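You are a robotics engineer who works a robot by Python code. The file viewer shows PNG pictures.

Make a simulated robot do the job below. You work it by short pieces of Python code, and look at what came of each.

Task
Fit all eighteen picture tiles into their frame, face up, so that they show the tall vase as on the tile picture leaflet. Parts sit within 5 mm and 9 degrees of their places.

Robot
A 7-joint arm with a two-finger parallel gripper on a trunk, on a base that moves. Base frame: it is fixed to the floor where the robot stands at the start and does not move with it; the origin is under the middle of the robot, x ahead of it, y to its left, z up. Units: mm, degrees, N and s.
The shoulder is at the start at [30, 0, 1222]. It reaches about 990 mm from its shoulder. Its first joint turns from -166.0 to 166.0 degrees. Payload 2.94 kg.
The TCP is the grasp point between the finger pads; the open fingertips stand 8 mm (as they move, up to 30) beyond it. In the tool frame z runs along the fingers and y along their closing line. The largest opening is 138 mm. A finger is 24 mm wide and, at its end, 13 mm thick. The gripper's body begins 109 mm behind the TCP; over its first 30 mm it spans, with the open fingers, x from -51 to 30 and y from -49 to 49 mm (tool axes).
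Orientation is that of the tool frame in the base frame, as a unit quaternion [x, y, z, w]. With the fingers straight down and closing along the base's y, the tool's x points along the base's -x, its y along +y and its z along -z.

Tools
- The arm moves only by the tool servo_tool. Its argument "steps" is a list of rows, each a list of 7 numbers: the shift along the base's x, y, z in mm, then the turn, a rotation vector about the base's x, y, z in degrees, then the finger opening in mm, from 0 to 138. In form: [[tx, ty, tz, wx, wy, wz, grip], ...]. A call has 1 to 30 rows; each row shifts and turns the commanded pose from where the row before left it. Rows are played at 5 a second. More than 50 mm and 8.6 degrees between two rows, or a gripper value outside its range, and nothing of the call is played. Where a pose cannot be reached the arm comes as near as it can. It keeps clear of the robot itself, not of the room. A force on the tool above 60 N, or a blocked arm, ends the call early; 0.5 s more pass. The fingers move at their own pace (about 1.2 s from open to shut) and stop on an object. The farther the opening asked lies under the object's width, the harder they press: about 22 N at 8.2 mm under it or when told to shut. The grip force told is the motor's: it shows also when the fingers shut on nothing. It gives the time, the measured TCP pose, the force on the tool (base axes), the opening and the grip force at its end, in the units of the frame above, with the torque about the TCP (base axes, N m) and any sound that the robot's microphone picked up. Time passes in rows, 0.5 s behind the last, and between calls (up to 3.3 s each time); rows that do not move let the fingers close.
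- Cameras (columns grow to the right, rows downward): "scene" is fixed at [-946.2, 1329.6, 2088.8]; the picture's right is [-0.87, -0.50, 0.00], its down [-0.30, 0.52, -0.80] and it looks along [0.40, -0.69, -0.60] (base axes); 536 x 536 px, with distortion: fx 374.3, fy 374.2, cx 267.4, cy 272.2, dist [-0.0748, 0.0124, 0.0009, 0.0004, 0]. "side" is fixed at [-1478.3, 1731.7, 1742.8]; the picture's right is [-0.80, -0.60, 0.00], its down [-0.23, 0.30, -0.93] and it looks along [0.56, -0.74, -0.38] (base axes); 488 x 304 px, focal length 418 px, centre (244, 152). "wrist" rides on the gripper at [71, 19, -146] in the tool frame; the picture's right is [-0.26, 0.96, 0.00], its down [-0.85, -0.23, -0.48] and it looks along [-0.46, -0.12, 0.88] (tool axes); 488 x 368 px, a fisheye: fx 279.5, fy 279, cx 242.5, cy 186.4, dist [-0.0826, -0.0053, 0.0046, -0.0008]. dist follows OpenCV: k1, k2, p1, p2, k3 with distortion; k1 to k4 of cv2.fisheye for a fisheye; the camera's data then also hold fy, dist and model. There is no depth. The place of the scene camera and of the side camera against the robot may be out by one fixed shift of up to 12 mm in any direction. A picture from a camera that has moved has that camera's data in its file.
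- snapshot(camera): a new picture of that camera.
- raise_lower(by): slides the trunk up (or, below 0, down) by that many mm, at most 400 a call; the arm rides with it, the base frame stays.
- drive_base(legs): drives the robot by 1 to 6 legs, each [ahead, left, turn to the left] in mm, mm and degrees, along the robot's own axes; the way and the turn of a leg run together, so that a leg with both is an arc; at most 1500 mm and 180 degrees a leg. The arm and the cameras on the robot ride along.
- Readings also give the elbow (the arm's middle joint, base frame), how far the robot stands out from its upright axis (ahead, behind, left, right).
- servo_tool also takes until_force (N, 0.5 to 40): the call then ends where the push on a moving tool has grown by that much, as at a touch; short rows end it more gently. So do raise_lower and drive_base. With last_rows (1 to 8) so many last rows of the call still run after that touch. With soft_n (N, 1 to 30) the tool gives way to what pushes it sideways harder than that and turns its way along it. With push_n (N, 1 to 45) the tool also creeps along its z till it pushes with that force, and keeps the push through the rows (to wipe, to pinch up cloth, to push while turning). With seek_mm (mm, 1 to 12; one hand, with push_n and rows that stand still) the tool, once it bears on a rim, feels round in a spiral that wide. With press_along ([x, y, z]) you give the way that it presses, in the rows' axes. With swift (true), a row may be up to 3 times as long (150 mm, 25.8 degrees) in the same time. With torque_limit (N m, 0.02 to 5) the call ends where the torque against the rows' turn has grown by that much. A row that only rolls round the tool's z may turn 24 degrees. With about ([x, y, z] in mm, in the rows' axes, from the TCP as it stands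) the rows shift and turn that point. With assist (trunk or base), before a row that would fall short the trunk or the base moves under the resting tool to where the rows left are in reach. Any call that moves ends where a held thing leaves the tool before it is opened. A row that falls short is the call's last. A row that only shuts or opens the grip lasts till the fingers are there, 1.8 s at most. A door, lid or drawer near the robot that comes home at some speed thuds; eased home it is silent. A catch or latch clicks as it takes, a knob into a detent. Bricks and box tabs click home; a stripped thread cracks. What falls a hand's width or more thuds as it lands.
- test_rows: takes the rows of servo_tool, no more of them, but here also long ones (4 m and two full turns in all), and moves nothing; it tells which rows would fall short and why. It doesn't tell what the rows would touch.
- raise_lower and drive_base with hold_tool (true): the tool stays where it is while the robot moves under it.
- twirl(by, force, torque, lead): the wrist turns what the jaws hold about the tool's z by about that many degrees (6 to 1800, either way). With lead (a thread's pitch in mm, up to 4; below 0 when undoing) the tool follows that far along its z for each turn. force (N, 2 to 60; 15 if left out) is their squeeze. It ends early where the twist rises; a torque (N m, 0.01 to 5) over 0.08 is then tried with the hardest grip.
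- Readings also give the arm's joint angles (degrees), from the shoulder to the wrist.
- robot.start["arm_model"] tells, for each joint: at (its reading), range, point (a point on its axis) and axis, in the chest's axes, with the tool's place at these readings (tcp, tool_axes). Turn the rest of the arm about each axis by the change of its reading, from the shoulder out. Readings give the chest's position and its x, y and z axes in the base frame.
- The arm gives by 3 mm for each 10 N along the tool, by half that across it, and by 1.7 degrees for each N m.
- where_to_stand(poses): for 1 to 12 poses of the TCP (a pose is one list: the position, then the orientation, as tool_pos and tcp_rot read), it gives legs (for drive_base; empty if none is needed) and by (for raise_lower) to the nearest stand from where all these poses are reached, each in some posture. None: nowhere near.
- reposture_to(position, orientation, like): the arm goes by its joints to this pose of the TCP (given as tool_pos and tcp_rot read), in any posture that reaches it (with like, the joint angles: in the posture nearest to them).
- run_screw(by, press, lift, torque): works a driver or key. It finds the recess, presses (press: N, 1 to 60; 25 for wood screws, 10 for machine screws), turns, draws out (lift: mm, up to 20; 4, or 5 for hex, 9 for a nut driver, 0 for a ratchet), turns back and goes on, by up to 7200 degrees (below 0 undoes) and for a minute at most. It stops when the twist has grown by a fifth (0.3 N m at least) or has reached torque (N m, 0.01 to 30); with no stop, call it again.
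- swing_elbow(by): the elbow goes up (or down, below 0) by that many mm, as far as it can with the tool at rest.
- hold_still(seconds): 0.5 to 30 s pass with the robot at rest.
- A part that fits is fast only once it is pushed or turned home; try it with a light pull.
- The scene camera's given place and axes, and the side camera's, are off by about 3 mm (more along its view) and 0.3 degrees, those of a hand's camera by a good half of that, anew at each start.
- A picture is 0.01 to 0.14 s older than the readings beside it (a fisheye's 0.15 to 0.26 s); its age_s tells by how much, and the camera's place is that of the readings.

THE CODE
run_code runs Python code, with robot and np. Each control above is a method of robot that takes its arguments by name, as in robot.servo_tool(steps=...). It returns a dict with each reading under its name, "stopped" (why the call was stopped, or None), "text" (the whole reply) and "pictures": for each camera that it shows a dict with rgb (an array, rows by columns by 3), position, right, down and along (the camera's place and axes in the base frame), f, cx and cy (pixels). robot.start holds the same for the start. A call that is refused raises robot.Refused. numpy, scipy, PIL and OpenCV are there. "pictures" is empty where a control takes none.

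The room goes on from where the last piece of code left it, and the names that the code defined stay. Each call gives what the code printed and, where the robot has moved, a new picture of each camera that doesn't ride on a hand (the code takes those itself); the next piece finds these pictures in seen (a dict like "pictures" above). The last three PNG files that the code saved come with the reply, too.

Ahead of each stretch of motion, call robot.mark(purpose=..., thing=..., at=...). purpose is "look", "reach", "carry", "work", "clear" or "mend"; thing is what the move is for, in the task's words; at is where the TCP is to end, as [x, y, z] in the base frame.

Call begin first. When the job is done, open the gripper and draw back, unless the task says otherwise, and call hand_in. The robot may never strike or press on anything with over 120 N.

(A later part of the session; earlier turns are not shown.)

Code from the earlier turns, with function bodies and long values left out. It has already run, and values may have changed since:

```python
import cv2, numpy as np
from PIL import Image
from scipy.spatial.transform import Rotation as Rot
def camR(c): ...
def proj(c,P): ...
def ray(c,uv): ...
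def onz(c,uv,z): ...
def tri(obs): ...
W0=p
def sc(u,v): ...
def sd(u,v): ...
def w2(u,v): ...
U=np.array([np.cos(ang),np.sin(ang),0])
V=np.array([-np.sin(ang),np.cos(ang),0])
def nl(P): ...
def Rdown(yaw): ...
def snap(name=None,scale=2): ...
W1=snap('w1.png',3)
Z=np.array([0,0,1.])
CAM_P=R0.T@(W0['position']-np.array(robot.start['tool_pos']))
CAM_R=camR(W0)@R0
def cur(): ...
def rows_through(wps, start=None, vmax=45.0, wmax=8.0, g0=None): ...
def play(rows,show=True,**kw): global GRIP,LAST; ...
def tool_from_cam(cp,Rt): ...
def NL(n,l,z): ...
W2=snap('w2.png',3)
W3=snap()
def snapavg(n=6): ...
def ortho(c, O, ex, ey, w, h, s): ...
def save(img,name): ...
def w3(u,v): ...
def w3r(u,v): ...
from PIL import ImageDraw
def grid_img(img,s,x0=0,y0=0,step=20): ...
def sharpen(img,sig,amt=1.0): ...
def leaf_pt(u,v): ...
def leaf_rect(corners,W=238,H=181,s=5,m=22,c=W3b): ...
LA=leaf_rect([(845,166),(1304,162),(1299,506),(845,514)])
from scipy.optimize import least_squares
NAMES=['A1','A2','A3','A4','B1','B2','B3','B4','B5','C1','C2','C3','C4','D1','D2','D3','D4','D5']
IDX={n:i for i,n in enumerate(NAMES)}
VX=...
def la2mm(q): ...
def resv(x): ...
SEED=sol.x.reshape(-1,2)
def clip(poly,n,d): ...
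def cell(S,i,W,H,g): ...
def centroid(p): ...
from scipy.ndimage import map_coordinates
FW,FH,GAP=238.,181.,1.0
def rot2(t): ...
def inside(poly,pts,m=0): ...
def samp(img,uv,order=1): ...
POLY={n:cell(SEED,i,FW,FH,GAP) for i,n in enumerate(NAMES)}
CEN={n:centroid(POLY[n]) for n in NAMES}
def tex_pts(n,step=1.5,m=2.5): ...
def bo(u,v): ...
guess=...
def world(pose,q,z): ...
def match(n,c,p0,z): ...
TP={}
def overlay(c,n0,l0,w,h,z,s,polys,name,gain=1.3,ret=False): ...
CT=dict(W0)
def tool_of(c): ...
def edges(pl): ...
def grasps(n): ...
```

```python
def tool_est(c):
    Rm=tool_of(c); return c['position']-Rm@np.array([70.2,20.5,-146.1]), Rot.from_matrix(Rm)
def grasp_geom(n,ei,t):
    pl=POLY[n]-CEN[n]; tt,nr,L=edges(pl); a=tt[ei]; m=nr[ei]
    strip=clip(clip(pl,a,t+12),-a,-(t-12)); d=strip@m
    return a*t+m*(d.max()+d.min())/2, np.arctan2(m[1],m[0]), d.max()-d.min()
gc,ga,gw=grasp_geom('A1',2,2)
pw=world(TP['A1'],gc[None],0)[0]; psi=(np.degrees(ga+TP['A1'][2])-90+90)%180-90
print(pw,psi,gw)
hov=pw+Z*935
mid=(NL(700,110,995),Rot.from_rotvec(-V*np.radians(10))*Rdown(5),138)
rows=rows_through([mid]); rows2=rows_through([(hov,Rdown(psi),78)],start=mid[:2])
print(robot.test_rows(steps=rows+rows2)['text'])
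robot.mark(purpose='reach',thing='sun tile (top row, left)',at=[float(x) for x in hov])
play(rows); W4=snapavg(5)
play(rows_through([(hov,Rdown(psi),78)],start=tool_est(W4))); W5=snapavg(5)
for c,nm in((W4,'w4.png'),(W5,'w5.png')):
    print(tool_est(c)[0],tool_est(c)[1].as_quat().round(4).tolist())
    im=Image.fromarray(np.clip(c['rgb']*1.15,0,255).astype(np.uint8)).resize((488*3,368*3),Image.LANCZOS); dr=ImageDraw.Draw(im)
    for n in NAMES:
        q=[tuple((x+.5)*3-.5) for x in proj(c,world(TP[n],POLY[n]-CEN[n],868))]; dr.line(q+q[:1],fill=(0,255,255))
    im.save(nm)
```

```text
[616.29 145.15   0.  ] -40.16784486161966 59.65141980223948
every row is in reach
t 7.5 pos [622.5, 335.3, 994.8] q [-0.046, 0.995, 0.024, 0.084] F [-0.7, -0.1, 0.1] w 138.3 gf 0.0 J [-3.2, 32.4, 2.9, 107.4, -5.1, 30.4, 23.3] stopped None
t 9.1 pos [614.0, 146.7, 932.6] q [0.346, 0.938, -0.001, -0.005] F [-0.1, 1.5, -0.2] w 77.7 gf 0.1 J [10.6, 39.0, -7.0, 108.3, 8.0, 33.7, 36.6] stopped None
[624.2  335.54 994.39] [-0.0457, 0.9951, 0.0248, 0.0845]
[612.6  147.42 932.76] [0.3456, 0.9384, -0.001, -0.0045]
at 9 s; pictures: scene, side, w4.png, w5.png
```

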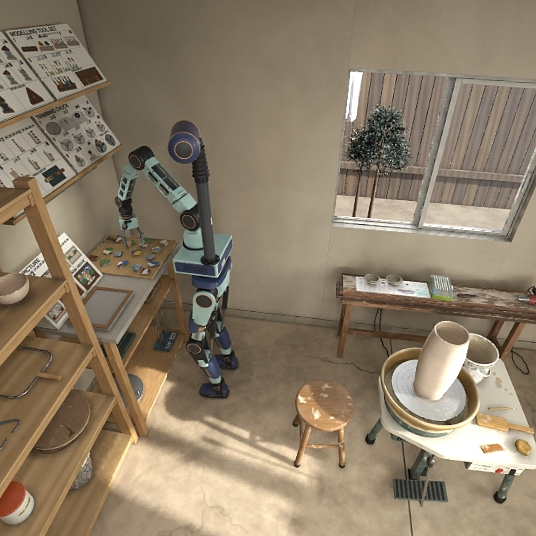

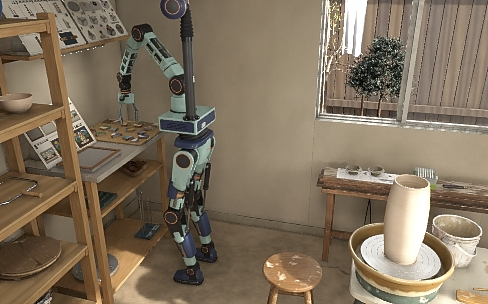

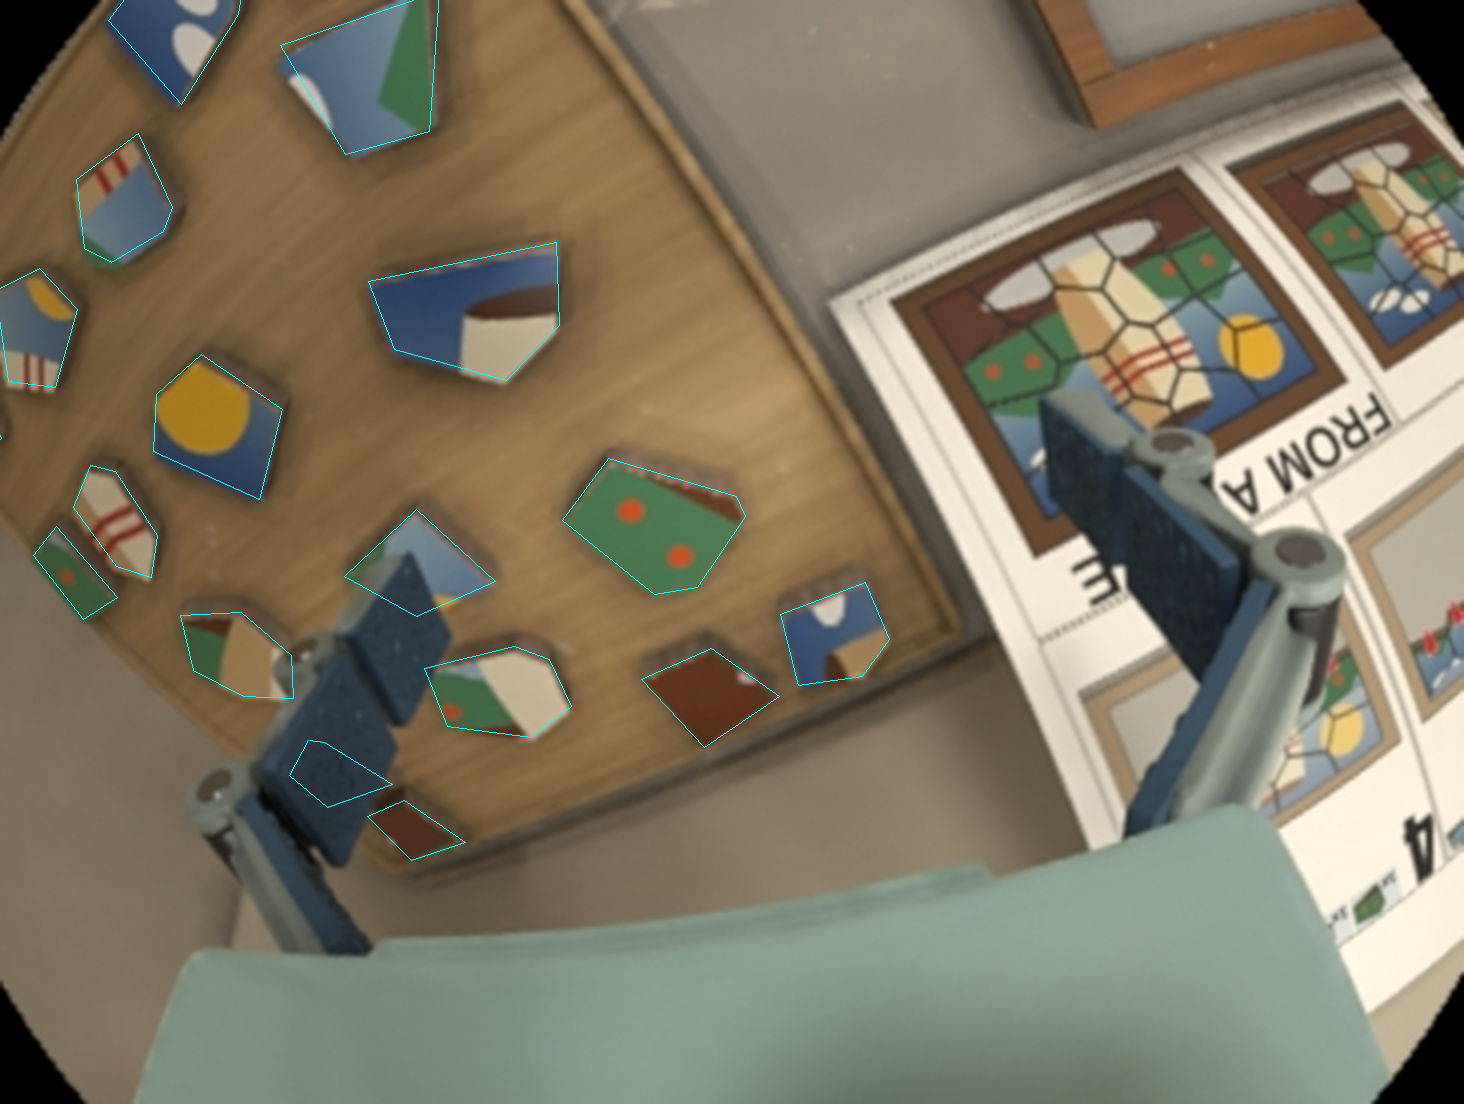

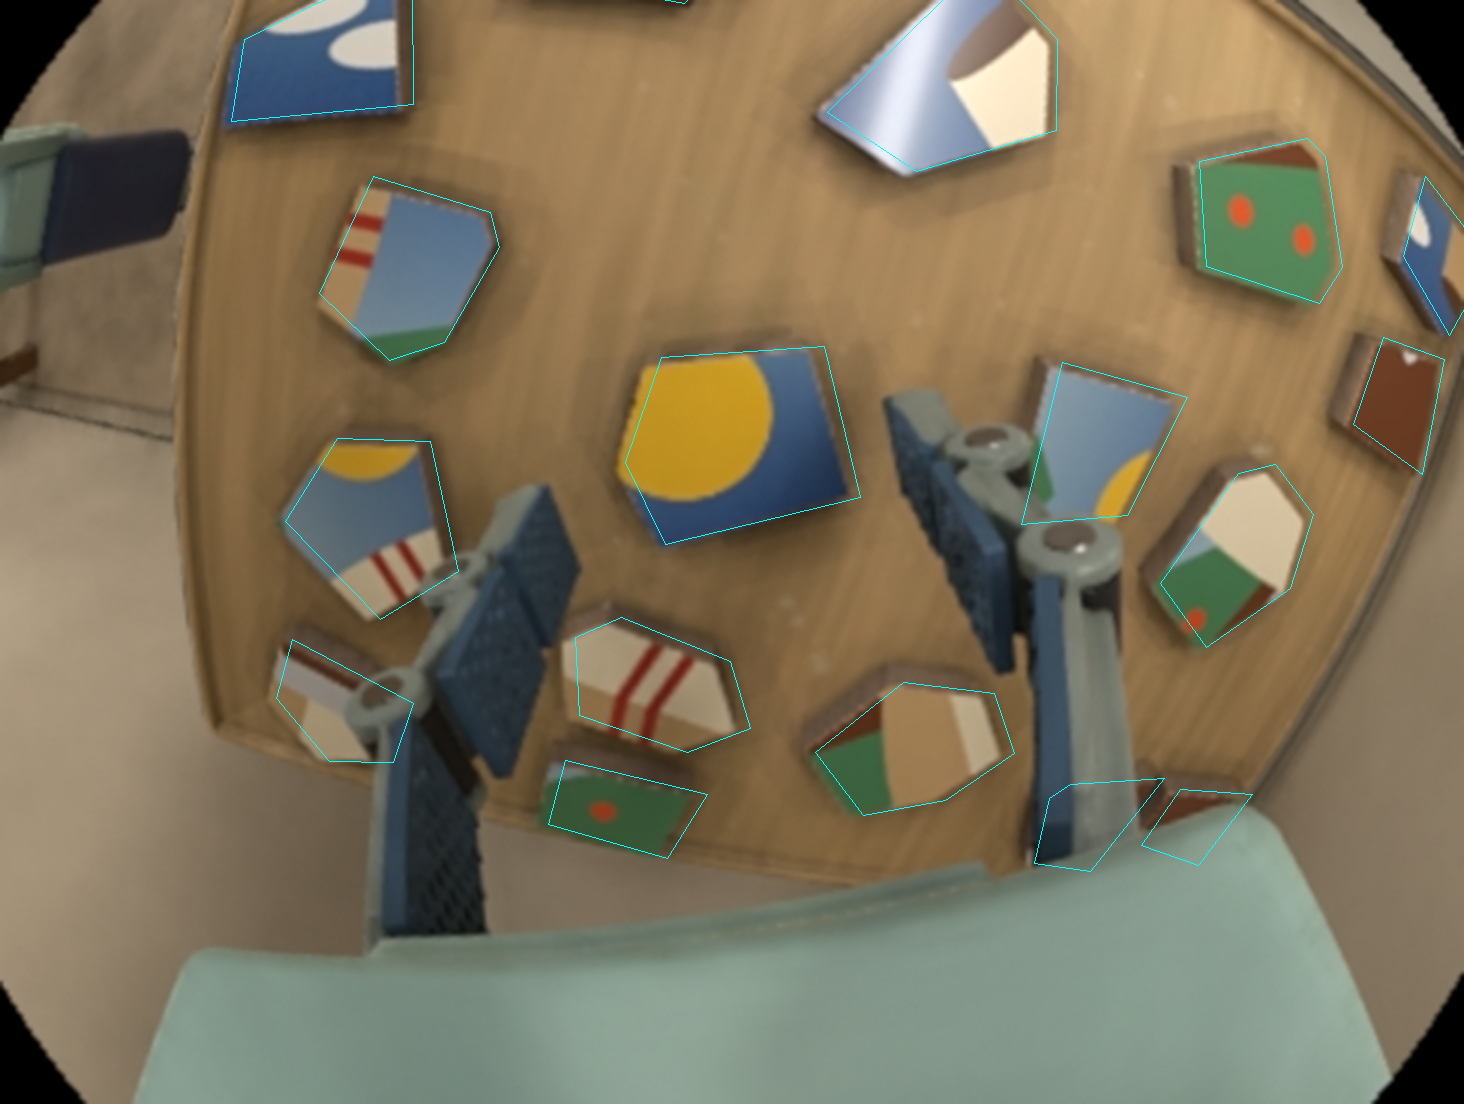

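```python
r=robot.snapshot(camera='wrist'); c=r['pictures']['wrist']; print(r.get('clock'),tool_est(c)[0],tool_est(c)[1].as_quat().round(4).tolist(),c['age_s'],np.abs(c['rgb']-W5['rgb']).mean())
r=robot.hold_still(seconds=0.5); LAST=r; print(r['text'])
W5b=snapavg(6); print(tool_est(W5b)[0],tool_est(W5b)[1].as_quat().round(4).tolist(),np.abs(W5b['rgb']-W5['rgb']).mean())
g=lambda c: cv2.cvtColor(c['rgb'].astype(np.float32),cv2.COLOR_RGB2GRAY)[60:200,100:290]
print(cv2.phaseCorrelate(g(W5),g(W5b)))
```

```text
None [612.6  147.42 932.76] [0.3456, 0.9384, -0.001, -0.0045] 0.196 4.4430466
clock: 9.6
tool_pos: [613.8, 146.8, 932.8]
tcp_rot: [0.344, 0.939, -0.003, -0.004]
ft_force: [0.8, 0.4, 0.3]
mean force: [0.15, 0.22, -0.19]
ft_torque: [0.02, -0.01, 0.04]
width: 77.7
grip_force: 0.0
joint angles: [10.4, 39.0, -7.1, 108.4, 7.8, 33.7, 36.7]
elbow: [397.6, 159.5, 1476.7]
trunk travel left (down, up): [-442.0, 12.0]
robot x, y, heading: [119.7, 114.1, 18.8]
stands out: [538.0, 283.0, 283.0, 283.0]
chest position: [118.6, 115.0, 1222.1]
chest axes: [[0.9459, 0.3245, 0.0], [-0.3245, 0.9459, 0.0], [0.0, 0.0, 1.0]]
[611.66 147.44 933.92] [0.345, 0.9386, -0.0026, -0.0043] 7.5573945
((1.0456333734687746, -0.8763613478712955), 0.8619879627669299)
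at 10 s; pictures: scene, side
```

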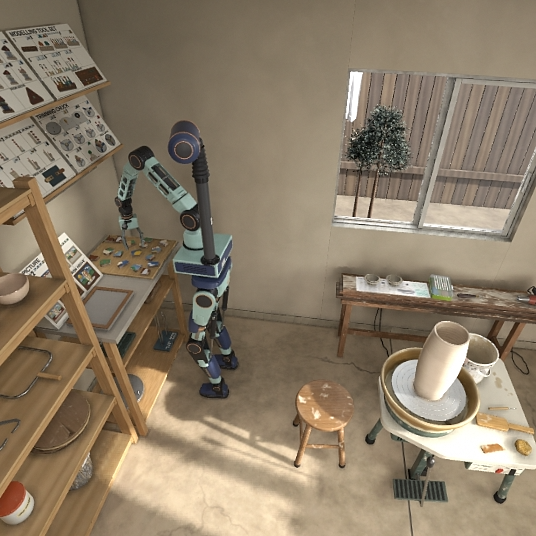

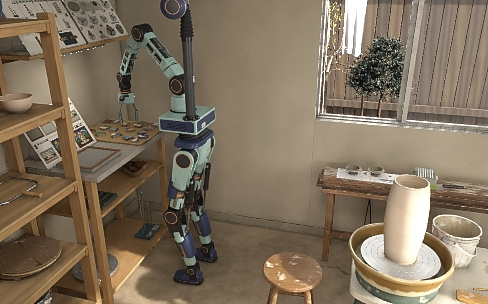

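```python
def crop(c,u0,v0,w,h,k,name=None,gain=1.2,polys=()):
    img=cv2.resize(np.clip(c['rgb'].astype(np.float32)[v0:v0+h,u0:u0+w]*gain,0,255),None,fx=k,fy=k,interpolation=cv2.INTER_CUBIC)
    im=Image.fromarray(np.clip(img,0,255).astype(np.uint8)); dr=ImageDraw.Draw(im)
    for P,col in polys:
        P=np.asarray(P); Pd=np.concatenate([np.linspace(P[i],P[(i+1)%len(P)],8) for i in range(len(P))])
        q=[tuple((x-[u0,v0]+.5)*k-.5) for x in proj(c,Pd)]; dr.line(q,fill=col)
    if name: im.save(name)
    return im
crop(W5b,150,90,260,190,5,'c.png');
```

```text
at 10 s; pictures: c.png
```

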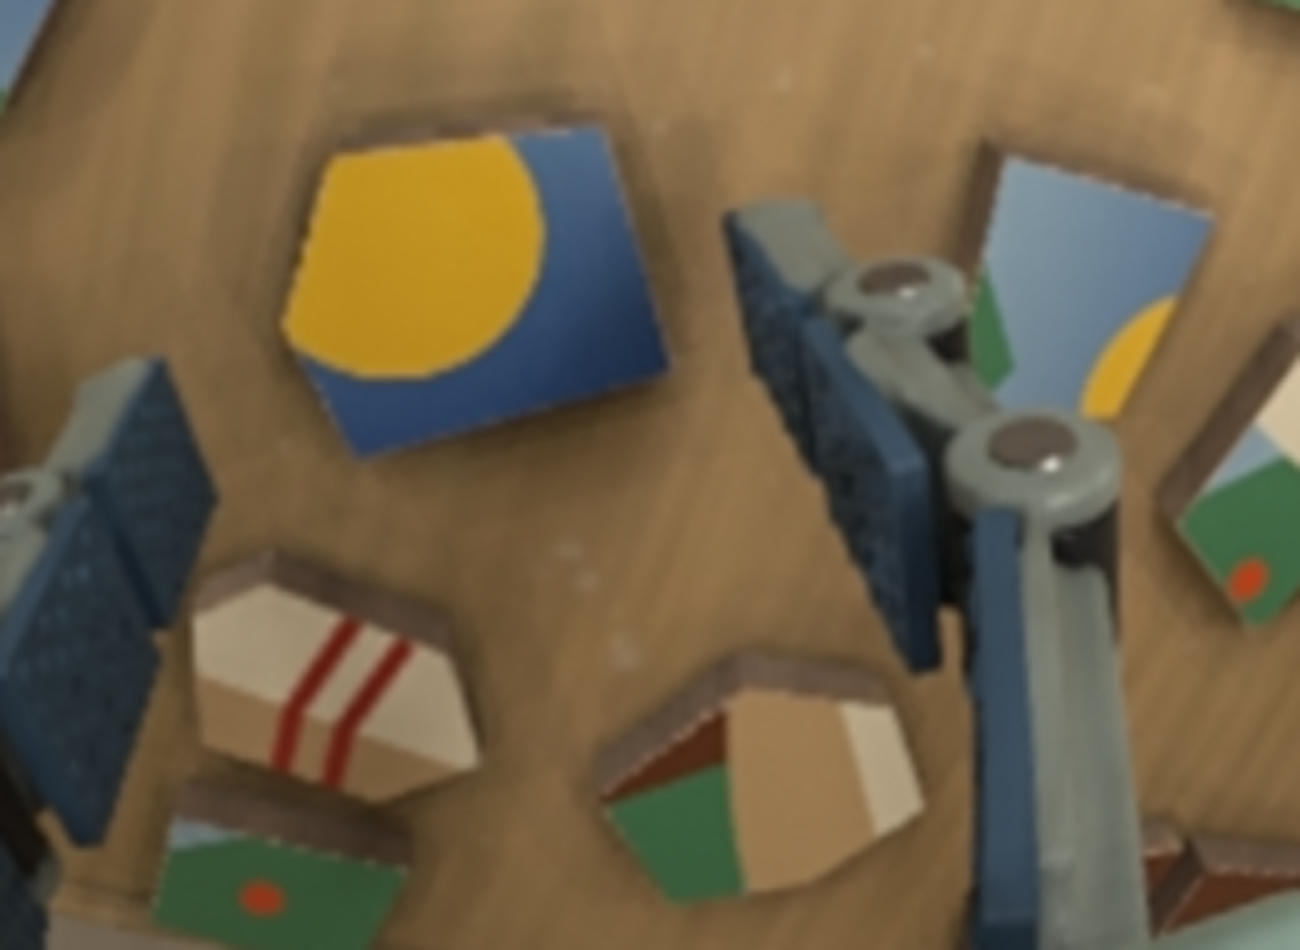

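```python
def cr(u,v,u0,v0,k): return np.array([(u+.5)/k-.5+u0,(v+.5)/k-.5+v0])
for q,y in [((162,357),-38.85),((217,497),-38.85),((724,215),38.85),((755,370),38.85)]:
    d=ray(CT,cr(*q,150,90,5))[0]; t=(y-CT['position'][1])/d[1]; print(q,CT['position']+t*d)
def tipz(w): # linkage model
    s=-0.066+w/200; return 8+100*(np.sqrt(1-s*s)-np.sqrt(1-(-0.066+138.3/200)**2))
print([ (w,round(tipz(w),1)) for w in (0,40,45,50,55,60,65,77.7,138.3)])
def gmask(w,grow=2):
    m=np.zeros((368,488),np.uint8); tz=tipz(w)+1
    for sg in (-1,1):
        for xs,y0,y1,z0,z1 in [(13,0,14,tz-38,tz),(17,0,24,tz-50,tz-24),(15,0,22,tz-75,tz-36),(20,0,26,tz-88,tz-62)]:
            P=np.array([[x,sg*(w/2+y),z] for x in(-xs,xs) for y in(y0,y1) for z in (z0,z1)])
            cv2.fillConvexPoly(m,cv2.convexHull(proj(CT,P).round().astype(np.int32)),1)
        P=np.array([[x,sg*y,z] for x in(-18,18) for y,z in [(w/2,tz-70),(w/2+26,tz-70),(10,-125),(45,-125)]])
        cv2.fillConvexPoly(m,cv2.convexHull(proj(CT,P).round().astype(np.int32)),1)
    cv2.fillPoly(m,[np.array([[40,368],[62,314],[124,311],[230,300],[326,284],[335,289],[410,264],[425,270],[470,368]])],1)
    yy,xx=np.mgrid[:368,:488]; m[np.hypot(xx-242.5,yy-186.4)>272]=1
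    m[:2]=1;m[-2:]=1;m[:,:2]=1;m[:,-2:]=1
    return cv2.dilate(m,np.ones((2*grow+1,2*grow+1),np.uint8))
img=np.concatenate([c['rgb']*(1-0.4*gmask(c['width'])[...,None]) for c in (W4,W5b)],1); save(img*1.3,'c.png')
```

```text
(162, 357) [ 10.25 -38.85  27.03]
(217, 497) [-12.51 -38.85  27.22]
(724, 215) [10.56 38.85 25.95]
(755, 370) [-12.58  38.85  26.63]
[(0, np.float64(29.8)), (40, np.float64(29.1)), (45, np.float64(28.7)), (50, np.float64(28.3)), (55, np.float64(27.8)), (60, np.float64(27.2)), (65, np.float64(26.6)), (77.7, np.float64(24.6)), (138.3, np.float64(8.0))]
at 10 s; pictures: c.png
```

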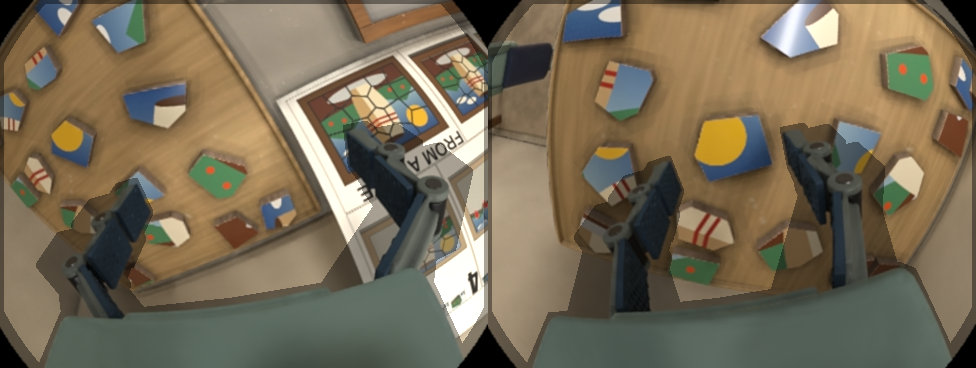

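```python
from scipy.ndimage import gaussian_filter1d, spline_filter
def adj(c,d):
    o=dict(c); Rm=Rot.from_rotvec(np.radians(d[3:6])).as_matrix()
    o['position']=c['position']+d[:3]
    for k in('right','down','along'): o[k]=Rm@c[k]
    return o
def orthon(c):
    u,s_,vt=np.linalg.svd(camR(c)); M=u@vt; o=dict(c); o['right'],o['down'],o['along']=M; return o
def prep(c):
    if 'sp' not in c:
        c.update(orthon(c))
        f=c['rgb'].astype(np.float32); Y=f@np.array([.3,.55,.15],np.float32)
        feat=np.stack([Y*0.8,(f[...,0]-Y)*1.2,(f[...,2]-Y)*1.0],-1)
        c['sp']=[spline_filter(feat[...,k],3) for k in range(3)]
        c['mask']=gmask(c.get('width',138.3))
    return c
def ssamp(c,uv):
    return np.stack([map_coordinates(sp,[uv[:,1],uv[:,0]],order=3,prefilter=False,mode='nearest') for sp in c['sp']],1)
def visible(c,uv,mask=None):
    m=c['mask'] if mask is None else mask
    iu=np.round(uv[:,0]).astype(int); iv=np.round(uv[:,1]).astype(int)
    ok=(iu>=0)&(iu<488)&(iv>=0)&(iv<368); o=np.zeros(len(uv),bool); o[ok]=m[iv[ok],iu[ok]]==0
    return o
def edge_pts(c,P0,P1,nrm,rng=2.0,step=2.5,end=2.5,thr=3.0,mask=None,first=False):
    # P0,P1 3D ends, nrm outward unit (3D). returns pixel points, mm per px across the edge, strength
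    L=np.linalg.norm(P1-P0)
    if L<2*end+1: return np.zeros((0,2)),np.zeros(0),np.zeros(0)
    t=(P1-P0)/L; a=np.linspace(end+1,L-end-1,max(1,int((L-2*end)/step))); B=P0+a[:,None]*t
    if ((B-c['position'])@c['along']).min()<20: return np.zeros((0,2)),np.zeros(0),np.zeros(0)
    u0=proj(c,B); ut=proj(c,B+t)-u0; un=proj(c,B+nrm)-u0; tl=np.linalg.norm(ut,axis=1)
    pxmm=np.abs(ut[:,0]*un[:,1]-ut[:,1]*un[:,0])/tl
    ok=visible(c,u0,mask)&(pxmm>0.3)
    if not ok.any(): return np.zeros((0,2)),np.zeros(0),np.zeros(0)
    B,u0,ut,un,pxmm=B[ok],u0[ok],ut[ok],un[ok],pxmm[ok]
    ss=np.arange(-6,6.01,0.125)  # px across
    off=ss[None,:]/pxmm[:,None]
    prof=0
    for dt in(-1.2,-.6,0,.6,1.2):
        uv=u0[:,None]+un[:,None]*off[...,None]+ut[:,None]*dt
        prof=prof+ssamp(c,uv.reshape(-1,2)).reshape(len(B),len(ss),3)/5
    g=np.linalg.norm(gaussian_filter1d(prof,2.5,axis=1,order=1),axis=2)/0.125
    sig=np.clip(rng*pxmm,1.0,4.5)
    pk=(g[:,1:-1]>g[:,:-2])&(g[:,1:-1]>=g[:,2:])
    sc_=np.where(pk,np.minimum(g[:,1:-1],25)*np.exp(-.5*(ss[None,1:-1]/sig[:,None])**2),0)
    k=sc_.argmax(1)+1; i=np.arange(len(B)); gm=g[i,k]
    den=g[i,k-1]-2*gm+g[i,k+1]; s=ss[k]+0.125*0.5*(g[i,k-1]-g[i,k+1])/np.where(den==0,-1,den)
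    good=(sc_.max(1)>0)&(gm>thr)&(np.abs(s)<1.6*sig)
    uv=u0+un*(s/pxmm)[:,None]
    return uv[good],1/pxmm[good],gm[good]
def lines_of(S,i,W,H,g,gb=None):
    gb=g if gb is None else gb
    d=S-S[i]; nn=np.linalg.norm(d,axis=1); nn[i]=1; d=d/nn[:,None]; off=((S+S[i])/2*d).sum(1)-g
    return np.r_[d,[[-1,0],[1,0],[0,1],[0,-1]]],np.r_[off,W/2-gb,W/2-gb,H/2-gb,H/2-gb]
def keys_of(n):
    pl=POLY[n]; N,o=lines_of(SEED,IDX[n],FW,FH,GAP); N=N.copy(); o=o.copy(); o[IDX[n]]=1e3
    mid=(pl+np.roll(pl,-1,0))/2; return np.abs(mid@N.T-o).argmin(1)
def tile_edges(c,n,pose,z,rng=2.0,mask=None):
    P=world(pose,POLY[n]-CEN[n],z); ks=keys_of(n); t,nr,L=edges(P[:,:2]); out=[]
    for i in range(len(P)):
        uv,res,gm=edge_pts(c,P[i],P[(i+1)%len(P)],np.r_[nr[i],0],rng,mask=mask)
        if len(uv): out.append(np.c_[uv,res,gm,np.full(len(uv),ks[i])])
    return np.concatenate(out) if out else np.zeros((0,5))
def tex_align(c,tiles,z,prior=(3,3,3,.3,.3,.3)):
    data=[]
    for n,pose in tiles.items():
        q,col=tex_pts(n,2.5,3.0); P=world(pose,q,z); uv=proj(c,P); ok=visible(c,uv)&((P-c['position'])@c['along']>30)
        if ok.sum()>60: data.append((P[ok],col[ok]))
    img=cv2.GaussianBlur(c['rgb'].astype(np.float32),(0,0),1.5)
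    def res(d):
        cc=adj(c,d); r=[]
        for P,col in data:
            o=samp(img,proj(cc,P)); A=np.stack([col.ravel(),np.ones(col.size)],1); k=np.linalg.lstsq(A,o.ravel(),rcond=None)[0]
            r.append((o.ravel()-A@k)/20)
        return np.r_[np.concatenate(r),d/np.array(prior)]
    return least_squares(res,np.zeros(6)+1e-3,loss='soft_l1',diff_step=None,x_scale=[1,1,1,.2,.2,.2],max_nfev=30).x
ZB=868.
VIEWS=[prep(c) for c in (W1,W2,W4,W5b)]
DV=[np.zeros(6)]+[tex_align(c,TP,ZB) for c in VIEWS[1:]]
print(np.array(DV))
c=adj(VIEWS[3],DV[3])
im=crop(c,60,0,400,300,3.5,None); dr=ImageDraw.Draw(im)
for n in NAMES:
    for e in tile_edges(c,n,TP[n],ZB):
        x,y=(e[:2]-[60,0]+.5)*3.5-.5; dr.ellipse([x-1,y-1,x+1,y+1],fill=(0,255,255))
im.save('c.png')
```

```text
[[ 0.    0.    0.    0.    0.    0.  ]
 [ 0.01 -0.13 -0.03 -0.16  0.   -0.13]
 [-0.04  0.01 -0.07  0.22  0.17 -0.05]
 [ 0.    0.12 -0.02  0.22 -0.24  0.02]]
at 10 s; pictures: c.png
```

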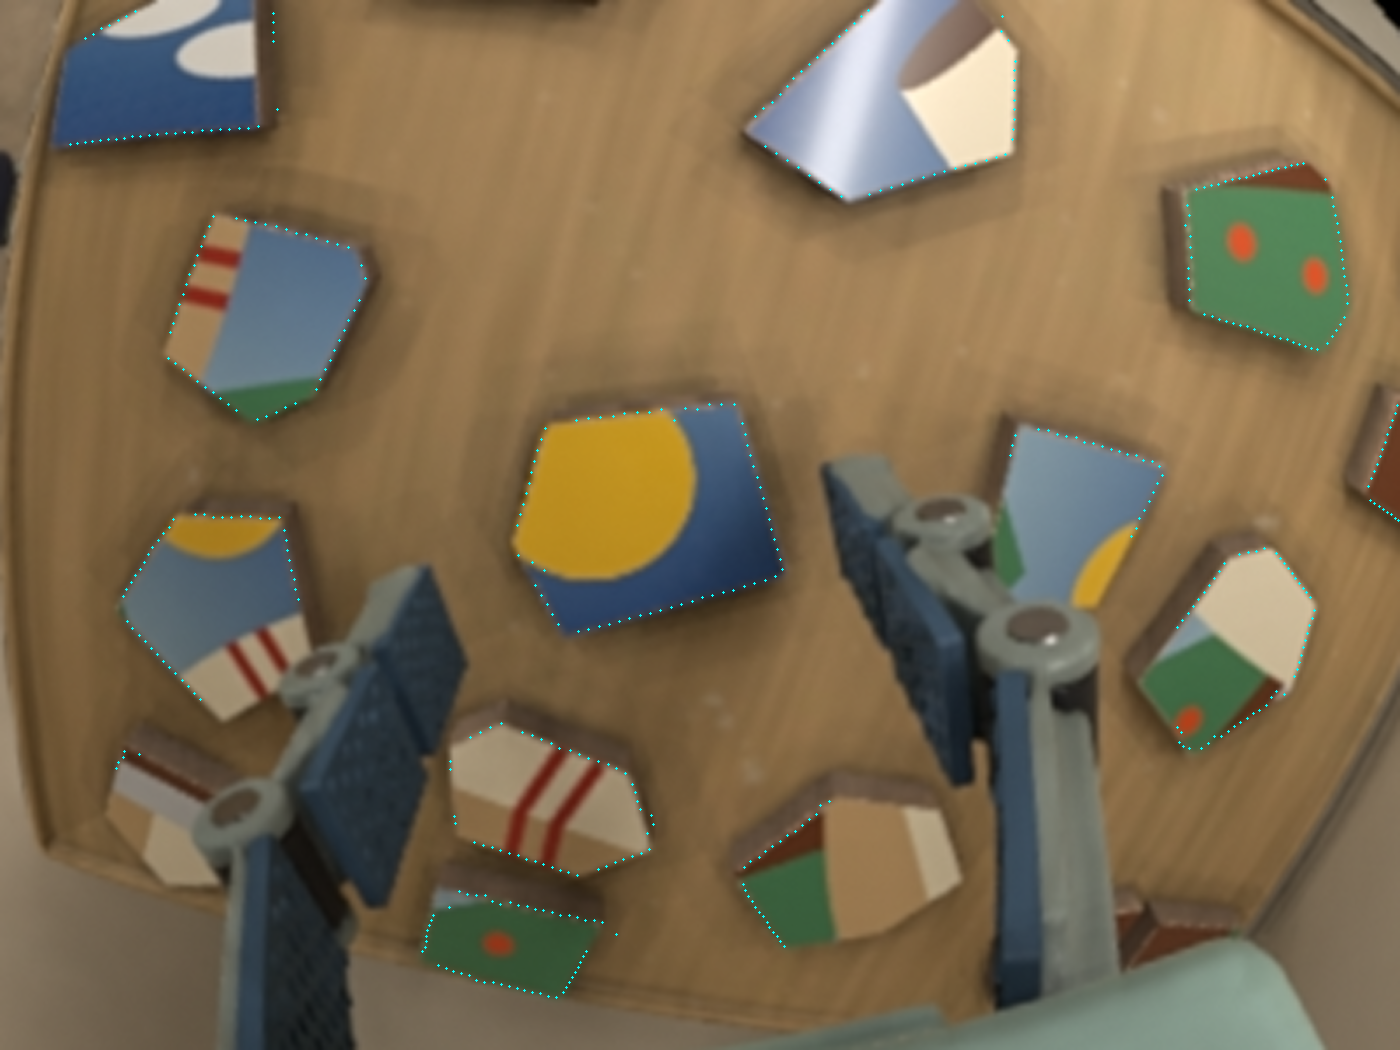

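```python
from scipy.sparse import lil_matrix
FR=dict(pose=np.r_[NL(593,401,0)[:2],np.radians(20.7-90)],W=238.,H=181.,rw=18.,z=866.)
def frame_lines(F):
    N=np.array([[-1,0],[1,0],[0,1],[0,-1]]*2,float); w,h=F['W']/2,F['H']/2
    return N,np.array([w,w,h,h,w+F['rw'],w+F['rw'],h+F['rw'],h+F['rw']])
def frame_rect(F,outer=False,z=None):
    w,h=F['W']/2+outer*F['rw'],F['H']/2+outer*F['rw']
    return world(F['pose'],np.array([[-w,-h],[w,-h],[w,h],[-w,h]]),F['z'] if z is None else z)
def frame_edges(c,F,rng=2.0,mask=None,allsides=False):
    out=[]
    for outer in(0,1):
        P=frame_rect(F,outer); t,nr,L=edges(P[:,:2])
        for i,k in enumerate([3,1,2,0]):
            n3=np.r_[nr[i],0]*(1 if outer else -1)
            facing=(c['position']-P[i])@n3>0
            if facing and not allsides: continue
            uv,res,gm=edge_pts(c,P[i],P[(i+1)%4],n3,rng,step=5,mask=mask)
            if len(uv): out.append(np.c_[uv,res,gm,np.full(len(uv),k+4*outer)])
    return np.concatenate(out) if out else np.zeros((0,5))
def camrays(c,uv): return ray(c,uv)@camR(c).T
def hit(c,dc,z):
    d=dc@camR(c); return c['position'][:2]+d[:,:2]*((z-c['position'][2])/d[:,2])[:,None]
MOUNT=np.zeros(6)
def mounted(c,m):
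    Rm=tool_of(c); return adj(c,np.r_[Rm@m[:3],Rm@m[3:]])
def vcam(c,m,d): return adj(mounted(c,m),d)
SEED0=SEED.copy()
def resv_only(S,sx,sy):
    r=[]
    for q,nm in VX:
        P=la2mm(q)*[sx,sy]; ids=[IDX[n] for n in nm.split()]
        for a in range(len(ids) if len(ids)>2 else 1):
            i,j=ids[a],ids[(a+1)%len(ids)]; d=S[j]-S[i]; r.append((P-(S[i]+S[j])/2)@d/np.linalg.norm(d))
    return np.array(r)
def BA(rng=2.0,zprior=None):
    global SEED,FW,FH,GAP,ZB,MOUNT,DV,POLY,TP,FR
    obs=[];fobs=[]
    for v,c0 in enumerate(VIEWS):
        c=vcam(c0,MOUNT,DV[v])
        for n in c0.get('on_board',NAMES):
            e=tile_edges(c,n,TP[n],ZB,rng)
            if len(e)>3: obs.append((v,n,camrays(c,e[:,:2]),e[:,2],e[:,4].astype(int)))
        if c0.get('use_frame',True):
            e=frame_edges(c,FR,rng*1.5)
            if len(e)>3: fobs.append((v,camrays(c,e[:,:2]),e[:,2],e[:,4].astype(int)))
    nv=len(VIEWS)
    x0=np.r_[SEED.ravel(),FW,FH,GAP,ZB,MOUNT,np.concatenate([TP[n] for n in NAMES]),FR['pose'],FR['W'],FR['H'],FR['rw'],FR['z'],np.concatenate(DV)]
    def unpack(x):
        return x[:36].reshape(-1,2),x[36],x[37],x[38],x[39],x[40:46],x[46:100].reshape(-1,3),dict(pose=x[100:103],W=x[103],H=x[104],rw=x[105],z=x[106]),x[107:].reshape(-1,6)
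    def res(x,split=False):
        S,W,H,g,z,m,tp,F,dv=unpack(x); cs=[vcam(c,m,d) for c,d in zip(VIEWS,dv)]; r=[]
        LN={n:lines_of(S,IDX[n],W,H,g) for n in NAMES}
        for v,n,dc,mm,k in obs:
            p=tp[IDX[n]]; q=(hit(cs[v],dc,z)-p[:2])@rot2(p[2])+CEN[n]; N,o=LN[n]
            r.append(((q*N[k]).sum(1)-o[k])/mm/0.35)
        N,o=frame_lines(F)
        for v,dc,mm,k in fobs:
            q=(hit(cs[v],dc,F['z'])-F['pose'][:2])@rot2(F['pose'][2]); r.append(((q*N[k]).sum(1)-o[k])/mm/0.35)
        if split: return r
        r=np.concatenate(r); r=np.sign(r)*np.sqrt(np.log1p(r*r))*0.6
        pri=[resv_only(S,W/238,H/181)/0.7,(S-SEED0).ravel()/5,m/np.array([1.5,1.5,1.5,.2,.2,.2]),(dv/np.array([1,1,1,.2,.2,.2])).ravel(),[(F['W']-W)/3,(F['H']-H)/3,((F['H']-H)-(F['W']-W))/1.0]]
        if zprior: pri.append([(z-zprior[0])/zprior[1]])
        return np.concatenate([r]+pri)
    xs=np.ones(len(x0)); xs[48:100:3]=.03; xs[102]=.01
    s=least_squares(res,x0,x_scale=xs,max_nfev=15)
    SEED,FW,FH,GAP,ZB,MOUNT,tp,FR,dv=unpack(s.x); DV=list(dv); TP={n:tp[i].copy() for i,n in enumerate(NAMES)}
    POLY={n:cell(SEED,i,FW,FH,GAP) for i,n in enumerate(NAMES)}
    r=res(s.x,True); sd_=np.sqrt(np.diag(np.linalg.pinv(s.jac.T@s.jac)))
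    print('pts',sum(map(len,r)),'mad px',np.median(np.abs(np.concatenate(r)))*.35,'W,H,gap,z',s.x[36:40],'+-',sd_[36:40],'frame',s.x[100:107],np.degrees(s.x[102])+90,'+-',sd_[100:107])
    return obs,fobs,r
DV=[np.zeros(6) for c in VIEWS]
import time; t=time.time()
for rng in (3,2.5,1.5,1.2): o_=BA(rng)
print(time.time()-t,MOUNT); print(np.array(DV))
```

```text
pts 2887 mad px 0.1426584812785681 W,H,gap,z [235.16 178.41   0.8  868.7 ] +- [1.52 1.33 0.16 1.84] frame [421.79 574.79  -1.21 236.18 179.67  17.84 870.22] 20.843543225511667 +- [1.31 1.53 0.   0.99 0.92 0.86 2.12]
pts 2885 mad px 0.13168304245010753 W,H,gap,z [235.11 178.23   0.77 868.55] +- [1.48 1.3  0.16 1.83] frame [421.71 574.83  -1.21 236.18 179.59  18.   869.91] 20.858570284368497 +- [1.31 1.53 0.   0.97 0.9  0.85 2.12]
pts 2875 mad px 0.13196576652641576 W,H,gap,z [235.1  178.27   0.77 868.55] +- [1.48 1.3  0.16 1.83] frame [421.71 574.83  -1.21 236.19 179.63  17.96 869.97] 20.859394633387467 +- [1.31 1.53 0.   0.97 0.9  0.85 2.12]
pts 2873 mad px 0.13222663149470676 W,H,gap,z [235.13 178.28   0.77 868.55] +- [1.48 1.3  0.16 1.83] frame [421.7  574.82  -1.21 236.19 179.65  17.94 869.99] 20.854580476078283 +- [1.31 1.53 0.   0.98 0.9  0.85 2.12]
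36.08608627319336 [ 3.15  1.26 -0.71 -0.09 -0.12  0.04]
[[-0.35 -0.21  0.42  0.02 -0.03 -0.01]
 [ 1.08 -0.94  0.25 -0.21  0.17  0.05]
 [-2.02  0.55 -0.13  0.15 -0.27 -0.06]
 [ 1.29  0.6  -0.54 -0.01 -0.07 -0.02]]
at 10 s; pictures: none, as the robot has not moved
```

```python
for c,d in zip(VIEWS,DV):
    pe,Re=tool_est(c); Rq=Rot.from_quat(c['tcp_rot'])
    cam_from_tp=c['tool_pos']+Rq.apply([70.2,20.5,-146.1])
    print('cam(tool_pos)-cam(reported)',cam_from_tp-c['position'],'rot',(Rq*Re.inv()).as_rotvec(degrees=True),'BA',d)
c=vcam(VIEWS[3],MOUNT,DV[3])
# thickness: bottom edges of faces that look at the camera
for n in ['C3','B3','C1','C2','C4','B1','D5','B2','A1']:
    P=world(TP[n],POLY[n]-CEN[n],ZB); t,nr,L=edges(P[:,:2])
    for i in range(len(P)):
        n3=np.r_[nr[i],0]; v=c['position']-P[i]
        if v@n3/v[2]>0.35 and L[i]>20:
            uv,res_,gm=edge_pts(c,P[i]-14*Z,P[(i+1)%len(P)]-14*Z,-Z,rng=4,thr=1.5)
            if len(uv)>4:
                d=ray(c,uv); tt=((P[i]-c['position'])@n3)/(d@n3); zz=c['position'][2]+tt*d[:,2]
                print(n,i,round(v@n3/v[2],2),np.round(ZB-np.median(zz),1),np.round(zz.std(),1))
```

```text
cam(tool_pos)-cam(reported) [-0.27 -0.58 -0.86] rot [ 0.01  0.01 -0.01] BA [-0.35 -0.21  0.42  0.02 -0.03 -0.01]
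cam(tool_pos)-cam(reported) [-1.05  0.25  0.7 ] rot [-0.15 -0.08 -0.06] BA [ 1.08 -0.94  0.25 -0.21  0.17  0.05]
cam(tool_pos)-cam(reported) [-1.58 -0.06  0.5 ] rot [-0.1   0.05  0.03] BA [-2.02  0.55 -0.13  0.15 -0.27 -0.06]
cam(tool_pos)-cam(reported) [ 1.96 -0.58 -1.2 ] rot [-0.06 -0.02  0.12] BA [ 1.29  0.6  -0.54 -0.01 -0.07 -0.02]
C3 5 0.69 15.3 0.9
B3 3 0.65 15.2 1.3
C1 1 0.96 12.7 3.5
C2 2 0.85 12.8 0.2
C4 0 0.61 12.3 0.4
D5 0 1.05 14.6 0.3
B2 1 0.45 15.1 2.1
B2 2 0.4 14.0 2.2
at 10 s; pictures: none, as the robot has not moved
```

```python
CAMV=np.array([71.5,20.5,-146.45]); TIP0=np.array([0,0,27.])
def tipz(w):
    s=-0.066+w/200; return 8+104*(np.sqrt(1-s*s)-np.sqrt(1-(-0.066+138.3/200)**2))
def reading(c):
    if 'Rt' not in c:
        Ra=Rot.from_matrix(tool_of(c)); Rq=Rot.from_quat(c['tcp_rot'])
        c['Rt']=Rot.from_rotvec(0.5*(Rq*Ra.inv()).as_rotvec())*Ra
    return c['tool_pos'],c['Rt']
def toolv(c,d):
    p,R=reading(c); return p+d[:3],Rot.from_rotvec(d[3:6],degrees=True)*R
def cam_at(c,p,R,m):
    Rm=Rot.from_rotvec(m[3:],degrees=True).as_matrix(); Rb=R.as_matrix(); o=dict(c)
    o['position']=p+Rb@(TIP0+Rm@(CAMV-TIP0)+m[:3]); A=CAM_Ro@(Rb@Rm).T
    o['right'],o['down'],o['along']=A; return o
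u_,s_,vt_=np.linalg.svd(CAM_R); CAM_Ro=u_@vt_
def vcam(c,m,d): return cam_at(c,*toolv(c,d),m)
for c in VIEWS: reading(c)
for c in VIEWS[:3]: c['sig']=np.array([1.3,1.3,1.3,.25,.25,.25])
SIG=np.array([.8,.8,.8,.12,.12,.12])
def BA(rng=2.0,zprior=None,nfev=12):
    global SEED,FW,FH,GAP,ZB,MOUNT,DV,POLY,TP,FR
    obs=[];fobs=[]
    for v,c0 in enumerate(VIEWS):
        c=vcam(c0,MOUNT,DV[v])
        for n in c0.get('on_board',NAMES):
            e=tile_edges(c,n,TP[n],ZB,rng)
            if len(e)>3: obs.append((v,n,camrays(c,e[:,:2]),e[:,2],e[:,4].astype(int)))
        if c0.get('use_frame',True):
            e=frame_edges(c,FR,rng*1.5)
            if len(e)>3: fobs.append((v,camrays(c,e[:,:2]),e[:,2],e[:,4].astype(int)))
    sig=np.array([c.get('sig',SIG) for c in VIEWS])
    x0=np.r_[SEED.ravel(),FW,FH,GAP,ZB,MOUNT,np.concatenate([TP[n] for n in NAMES]),FR['pose'],FR['W'],FR['H'],FR['rw'],FR['z'],np.concatenate(DV)]
    def unpack(x):
        return x[:36].reshape(-1,2),x[36],x[37],x[38],x[39],x[40:46],x[46:100].reshape(-1,3),dict(pose=x[100:103],W=x[103],H=x[104],rw=x[105],z=x[106]),x[107:].reshape(-1,6)
    def res(x,split=False):
        S,W,H,g,z,m,tp,F,dv=unpack(x); cs=[vcam(c,m,d) for c,d in zip(VIEWS,dv)]; r=[]
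        LN={n:lines_of(S,IDX[n],W,H,g) for n in NAMES}
        for v,n,dc,mm,k in obs:
            p=tp[IDX[n]]; q=(hit(cs[v],dc,z)-p[:2])@rot2(p[2])+CEN[n]; N,o=LN[n]
            r.append(((q*N[k]).sum(1)-o[k])/mm/0.3)
        N,o=frame_lines(F)
        for v,dc,mm,k in fobs:
            q=(hit(cs[v],dc,F['z'])-F['pose'][:2])@rot2(F['pose'][2]); r.append(((q*N[k]).sum(1)-o[k])/mm/0.3)
        if split: return r
        r=np.concatenate(r); r=np.sign(r)*np.sqrt(np.log1p(r*r))*0.7
        pri=[resv_only(S,W/238,H/181)/0.7,(S-SEED0).ravel()/5,m/np.array([.5,.5,.7,.25,.25,.25]),(dv/sig).ravel(),[(F['W']-W)/3,(F['H']-H)/3,((F['H']-H)-(F['W']-W))/1.0]]
        if zprior: pri.append([(z-zprior[0])/zprior[1]])
        return np.concatenate([r]+pri)
    xs=np.ones(len(x0)); xs[48:100:3]=.03; xs[102]=.01
    s=least_squares(res,x0,x_scale=xs,max_nfev=nfev)
    SEED,FW,FH,GAP,ZB,MOUNT,tp,FR,dv=unpack(s.x); DV=list(dv); TP={n:tp[i].copy() for i,n in enumerate(NAMES)}
    POLY={n:cell(SEED,i,FW,FH,GAP) for i,n in enumerate(NAMES)}
    r=res(s.x,True); sd_=np.sqrt(np.diag(np.linalg.pinv(s.jac.T@s.jac)))
    print('pts',sum(map(len,r)),'mad px',round(np.median(np.abs(np.concatenate(r)))*.3,3),'W,H,gap,z',s.x[36:40],'+-',sd_[36:40],'frame',s.x[100:107],round(np.degrees(s.x[102])+90,2),'+-',sd_[100:107])
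    return obs,fobs,r
MOUNT=np.zeros(6); DV=[np.zeros(6) for c in VIEWS]
for rng in (3,2,1.2): o_=BA(rng)
print(MOUNT); print(np.array(DV))
gc,ga,gw=grasp_geom('A1',2,2); pw=world(TP['A1'],gc[None],0)[0]; psi=np.degrees(ga+TP['A1'][2])%180-180
print(pw,psi,gw,toolv(W5b,DV[3])[0],tipz(gw))
```

```text
pts 2828 mad px 0.137 W,H,gap,z [234.89 178.18   0.77 867.8 ] +- [1.38 1.19 0.14 1.23] frame [422.5  572.93  -1.21 236.45 179.86  17.65 869.56] 20.81 +- [1.11 1.26 0.   0.97 0.88 0.72 1.47]
pts 2876 mad px 0.128 W,H,gap,z [235.   178.08   0.74 867.59] +- [1.35 1.17 0.14 1.23] frame [422.5  573.09  -1.21 236.48 179.79  17.85 869.21] 20.82 +- [1.11 1.26 0.   0.95 0.85 0.69 1.45]
pts 2871 mad px 0.128 W,H,gap,z [234.93 178.02   0.73 867.56] +- [1.35 1.17 0.14 1.23] frame [422.5  573.11  -1.21 236.47 179.8   17.89 869.15] 20.82 +- [1.11 1.26 0.   0.95 0.86 0.69 1.46]
[ 0.49  0.01 -0.01 -0.14 -0.15  0.11]
[[-0.95 -0.62  0.97 -0.01 -0.04  0.03]
 [ 0.7  -2.22 -1.06 -0.21  0.26  0.12]
 [-0.28  0.35 -0.53  0.16 -0.32 -0.04]
 [ 0.2   0.94  0.24  0.01 -0.02 -0.05]]
[615.54 143.89   0.  ] -128.03964632859558 59.383737558137476 [614.   147.74 933.04] 28.045884075920412
at 10 s; pictures: none, as the robot has not moved
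```

```python
LOG=[]
def settle(n=5,t=0.5):
    global LAST
    LAST=robot.hold_still(seconds=t); c=snapavg(n); reading(c); return prep(c)
psi=-38.04
p0,r0=toolv(W5b,DV[3]); zg=ZB-5.5+tipz(gw); pg=np.r_[pw[:2],zg]
robot.mark(purpose='reach',thing='sun tile (top row, left)',at=[float(x) for x in pg])
rows=rows_through([(pg+Z*18,Rdown(psi),76,14),(pg+Z*4,Rdown(psi),76,14),(pg,Rdown(psi),76,6)],start=(p0,r0))
rows+=[[0,0,0,0,0,0,gw-10]]
r=play(rows); print('aim',pg,Rdown(psi).as_quat())
G1=settle(); print(LAST['text'])
c=vcam(G1,MOUNT,np.zeros(6))
crop(c,130,70,230,180,5,'c.png',polys=[(world(TP[n],POLY[n]-CEN[n],ZB),(0,255,255)) for n in NAMES if n in('A1','B3','B1','B2','C3','B4')]);
```

```text
t 11.4 pos [616.8, 141.8, 892.7] q [0.324, 0.946, 0.001, -0.001] F [0.2, 0.2, -0.1] w 49.2 gf 0.1 J [12.7, 44.2, -5.3, 107.6, 8.1, 28.6, 33.0] stopped None
aim [615.54 143.89 890.1 ] [0.33 0.95 0.   0.  ]
clock: 11.9
tool_pos: [616.8, 141.8, 892.7]
tcp_rot: [0.324, 0.946, 0.001, -0.001]
ft_force: [-0.4, 0.6, 0.1]
mean force: [0.05, -0.01, 0.05]
ft_torque: [0.03, 0.02, 0.02]
width: 49.2
grip_force: 0.2
joint angles: [12.7, 44.2, -5.3, 107.6, 8.1, 28.6, 33.0]
elbow: [418.9, 150.6, 1456.8]
trunk travel left (down, up): [-442.0, 12.0]
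robot x, y, heading: [119.7, 114.1, 18.8]
stands out: [537.0, 283.0, 283.0, 283.0]
chest position: [118.6, 115.0, 1222.1]
chest axes: [[0.9459, 0.3245, 0.0], [-0.3245, 0.9459, 0.0], [0.0, 0.0, 1.0]]
at 12 s; pictures: scene, side, c.png
```

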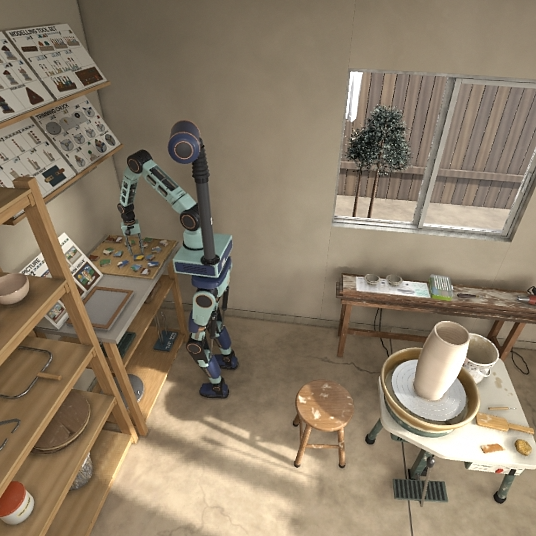

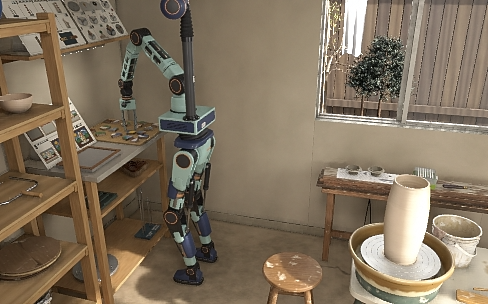

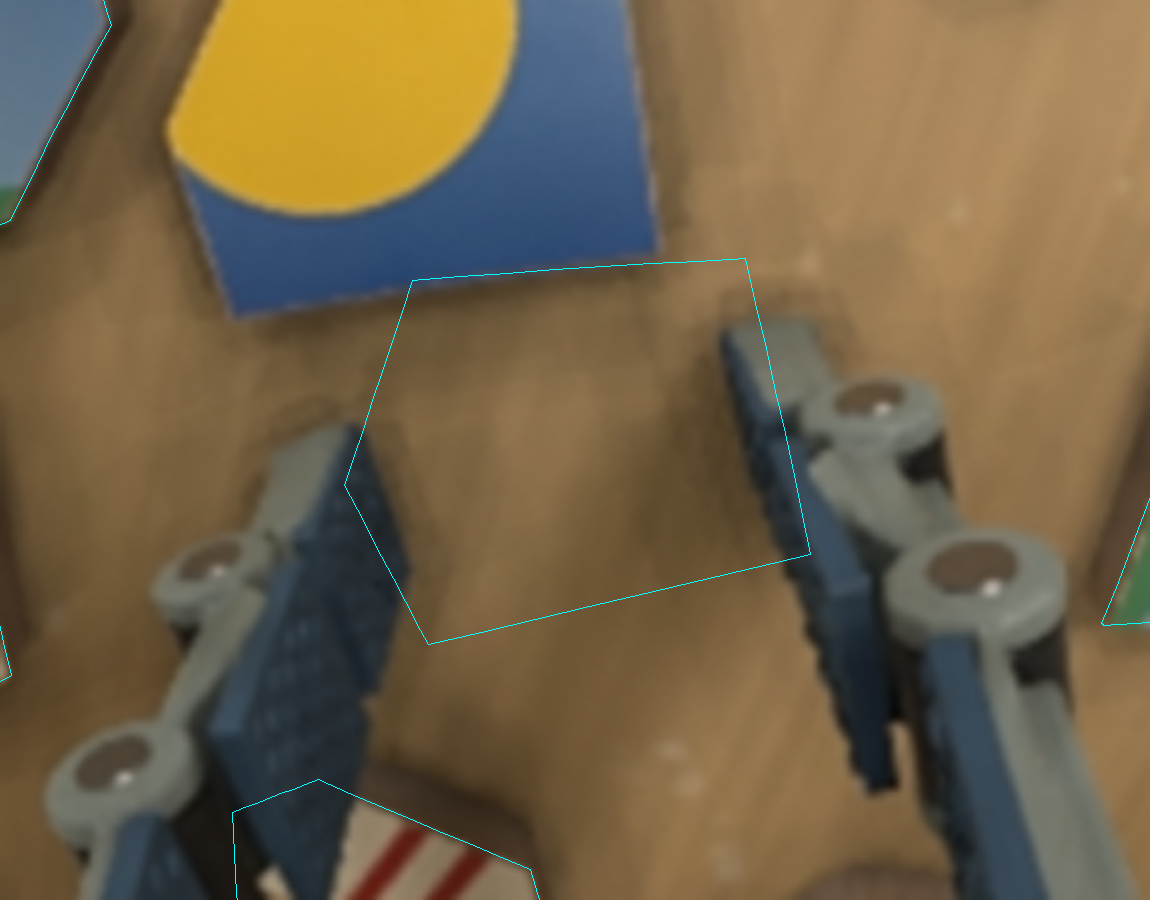

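```python
def fit_tile(c,n,pose,z,rngs=(3,2,1.2),mask=None,freez=False):
    pose=np.array(pose,float); N,o=lines_of(SEED,IDX[n],FW,FH,GAP)
    for rng in rngs:
        e=tile_edges(c,n,pose,z,rng,mask)
        if len(e)<8: return pose,z,None
        dc=camrays(c,e[:,:2]); k=e[:,4].astype(int)
        def res(x):
            q=(hit(c,dc,x[3] if freez else z)-x[:2])@rot2(x[2])+CEN[n]
            return np.r_[((q*N[k]).sum(1)-o[k])/e[:,2]/0.3,(x[3]-z)/5,(x[:2]-pose[:2])/20]
        s=least_squares(res,np.r_[pose,z],loss='cauchy',x_scale=[1,1,.03,1]); pose=s.x[:3]
        if freez: z=s.x[3]
    return pose,z,(len(e),round(float(np.median(np.abs(s.fun[:-3]))*.3),2),len(set(k)))
c=vcam(G1,MOUNT,np.zeros(6))
P=onz(c,[cr(660,250,130,70,5),cr(235,318,130,70,5)],ZB)
pl=POLY['A1']-CEN['A1']; print(pl)
def pose_from2(a,b,A,B):
    th=np.arctan2(*(B-A)[::-1])-np.arctan2(*(b-a)[::-1]); return np.r_[(A+B)/2-rot2(th)@((a+b)/2),th]
pose=pose_from2(pl[2],pl[1],P[0,:2],P[1,:2])
pose,z,info=fit_tile(c,'A1',pose,ZB); print(pose,np.degrees(pose[2])%360,TP['A1'],np.degrees(TP['A1'][2]),info)
A1old=TP['A1'].copy(); A1new=pose
T=dict(TP); T['A1']=pose
crop(c,0,0,488,320,2.6,'c.png',polys=[(world(T[n],POLY[n]-CEN[n],ZB),(0,255,255)) for n in NAMES]);
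```

```text
[[ 32.33  -4.57]
 [ 28.91  22.4 ]
 [-27.05  22.4 ]
 [-27.05 -21.65]
 [ 14.74 -29.75]]
[574.05 169.71  -2.36] 224.86107747551793 [618.74 144.74   4.05] 231.96035367140442 (68, 0.18, 5)
at 12 s; pictures: c.png
```

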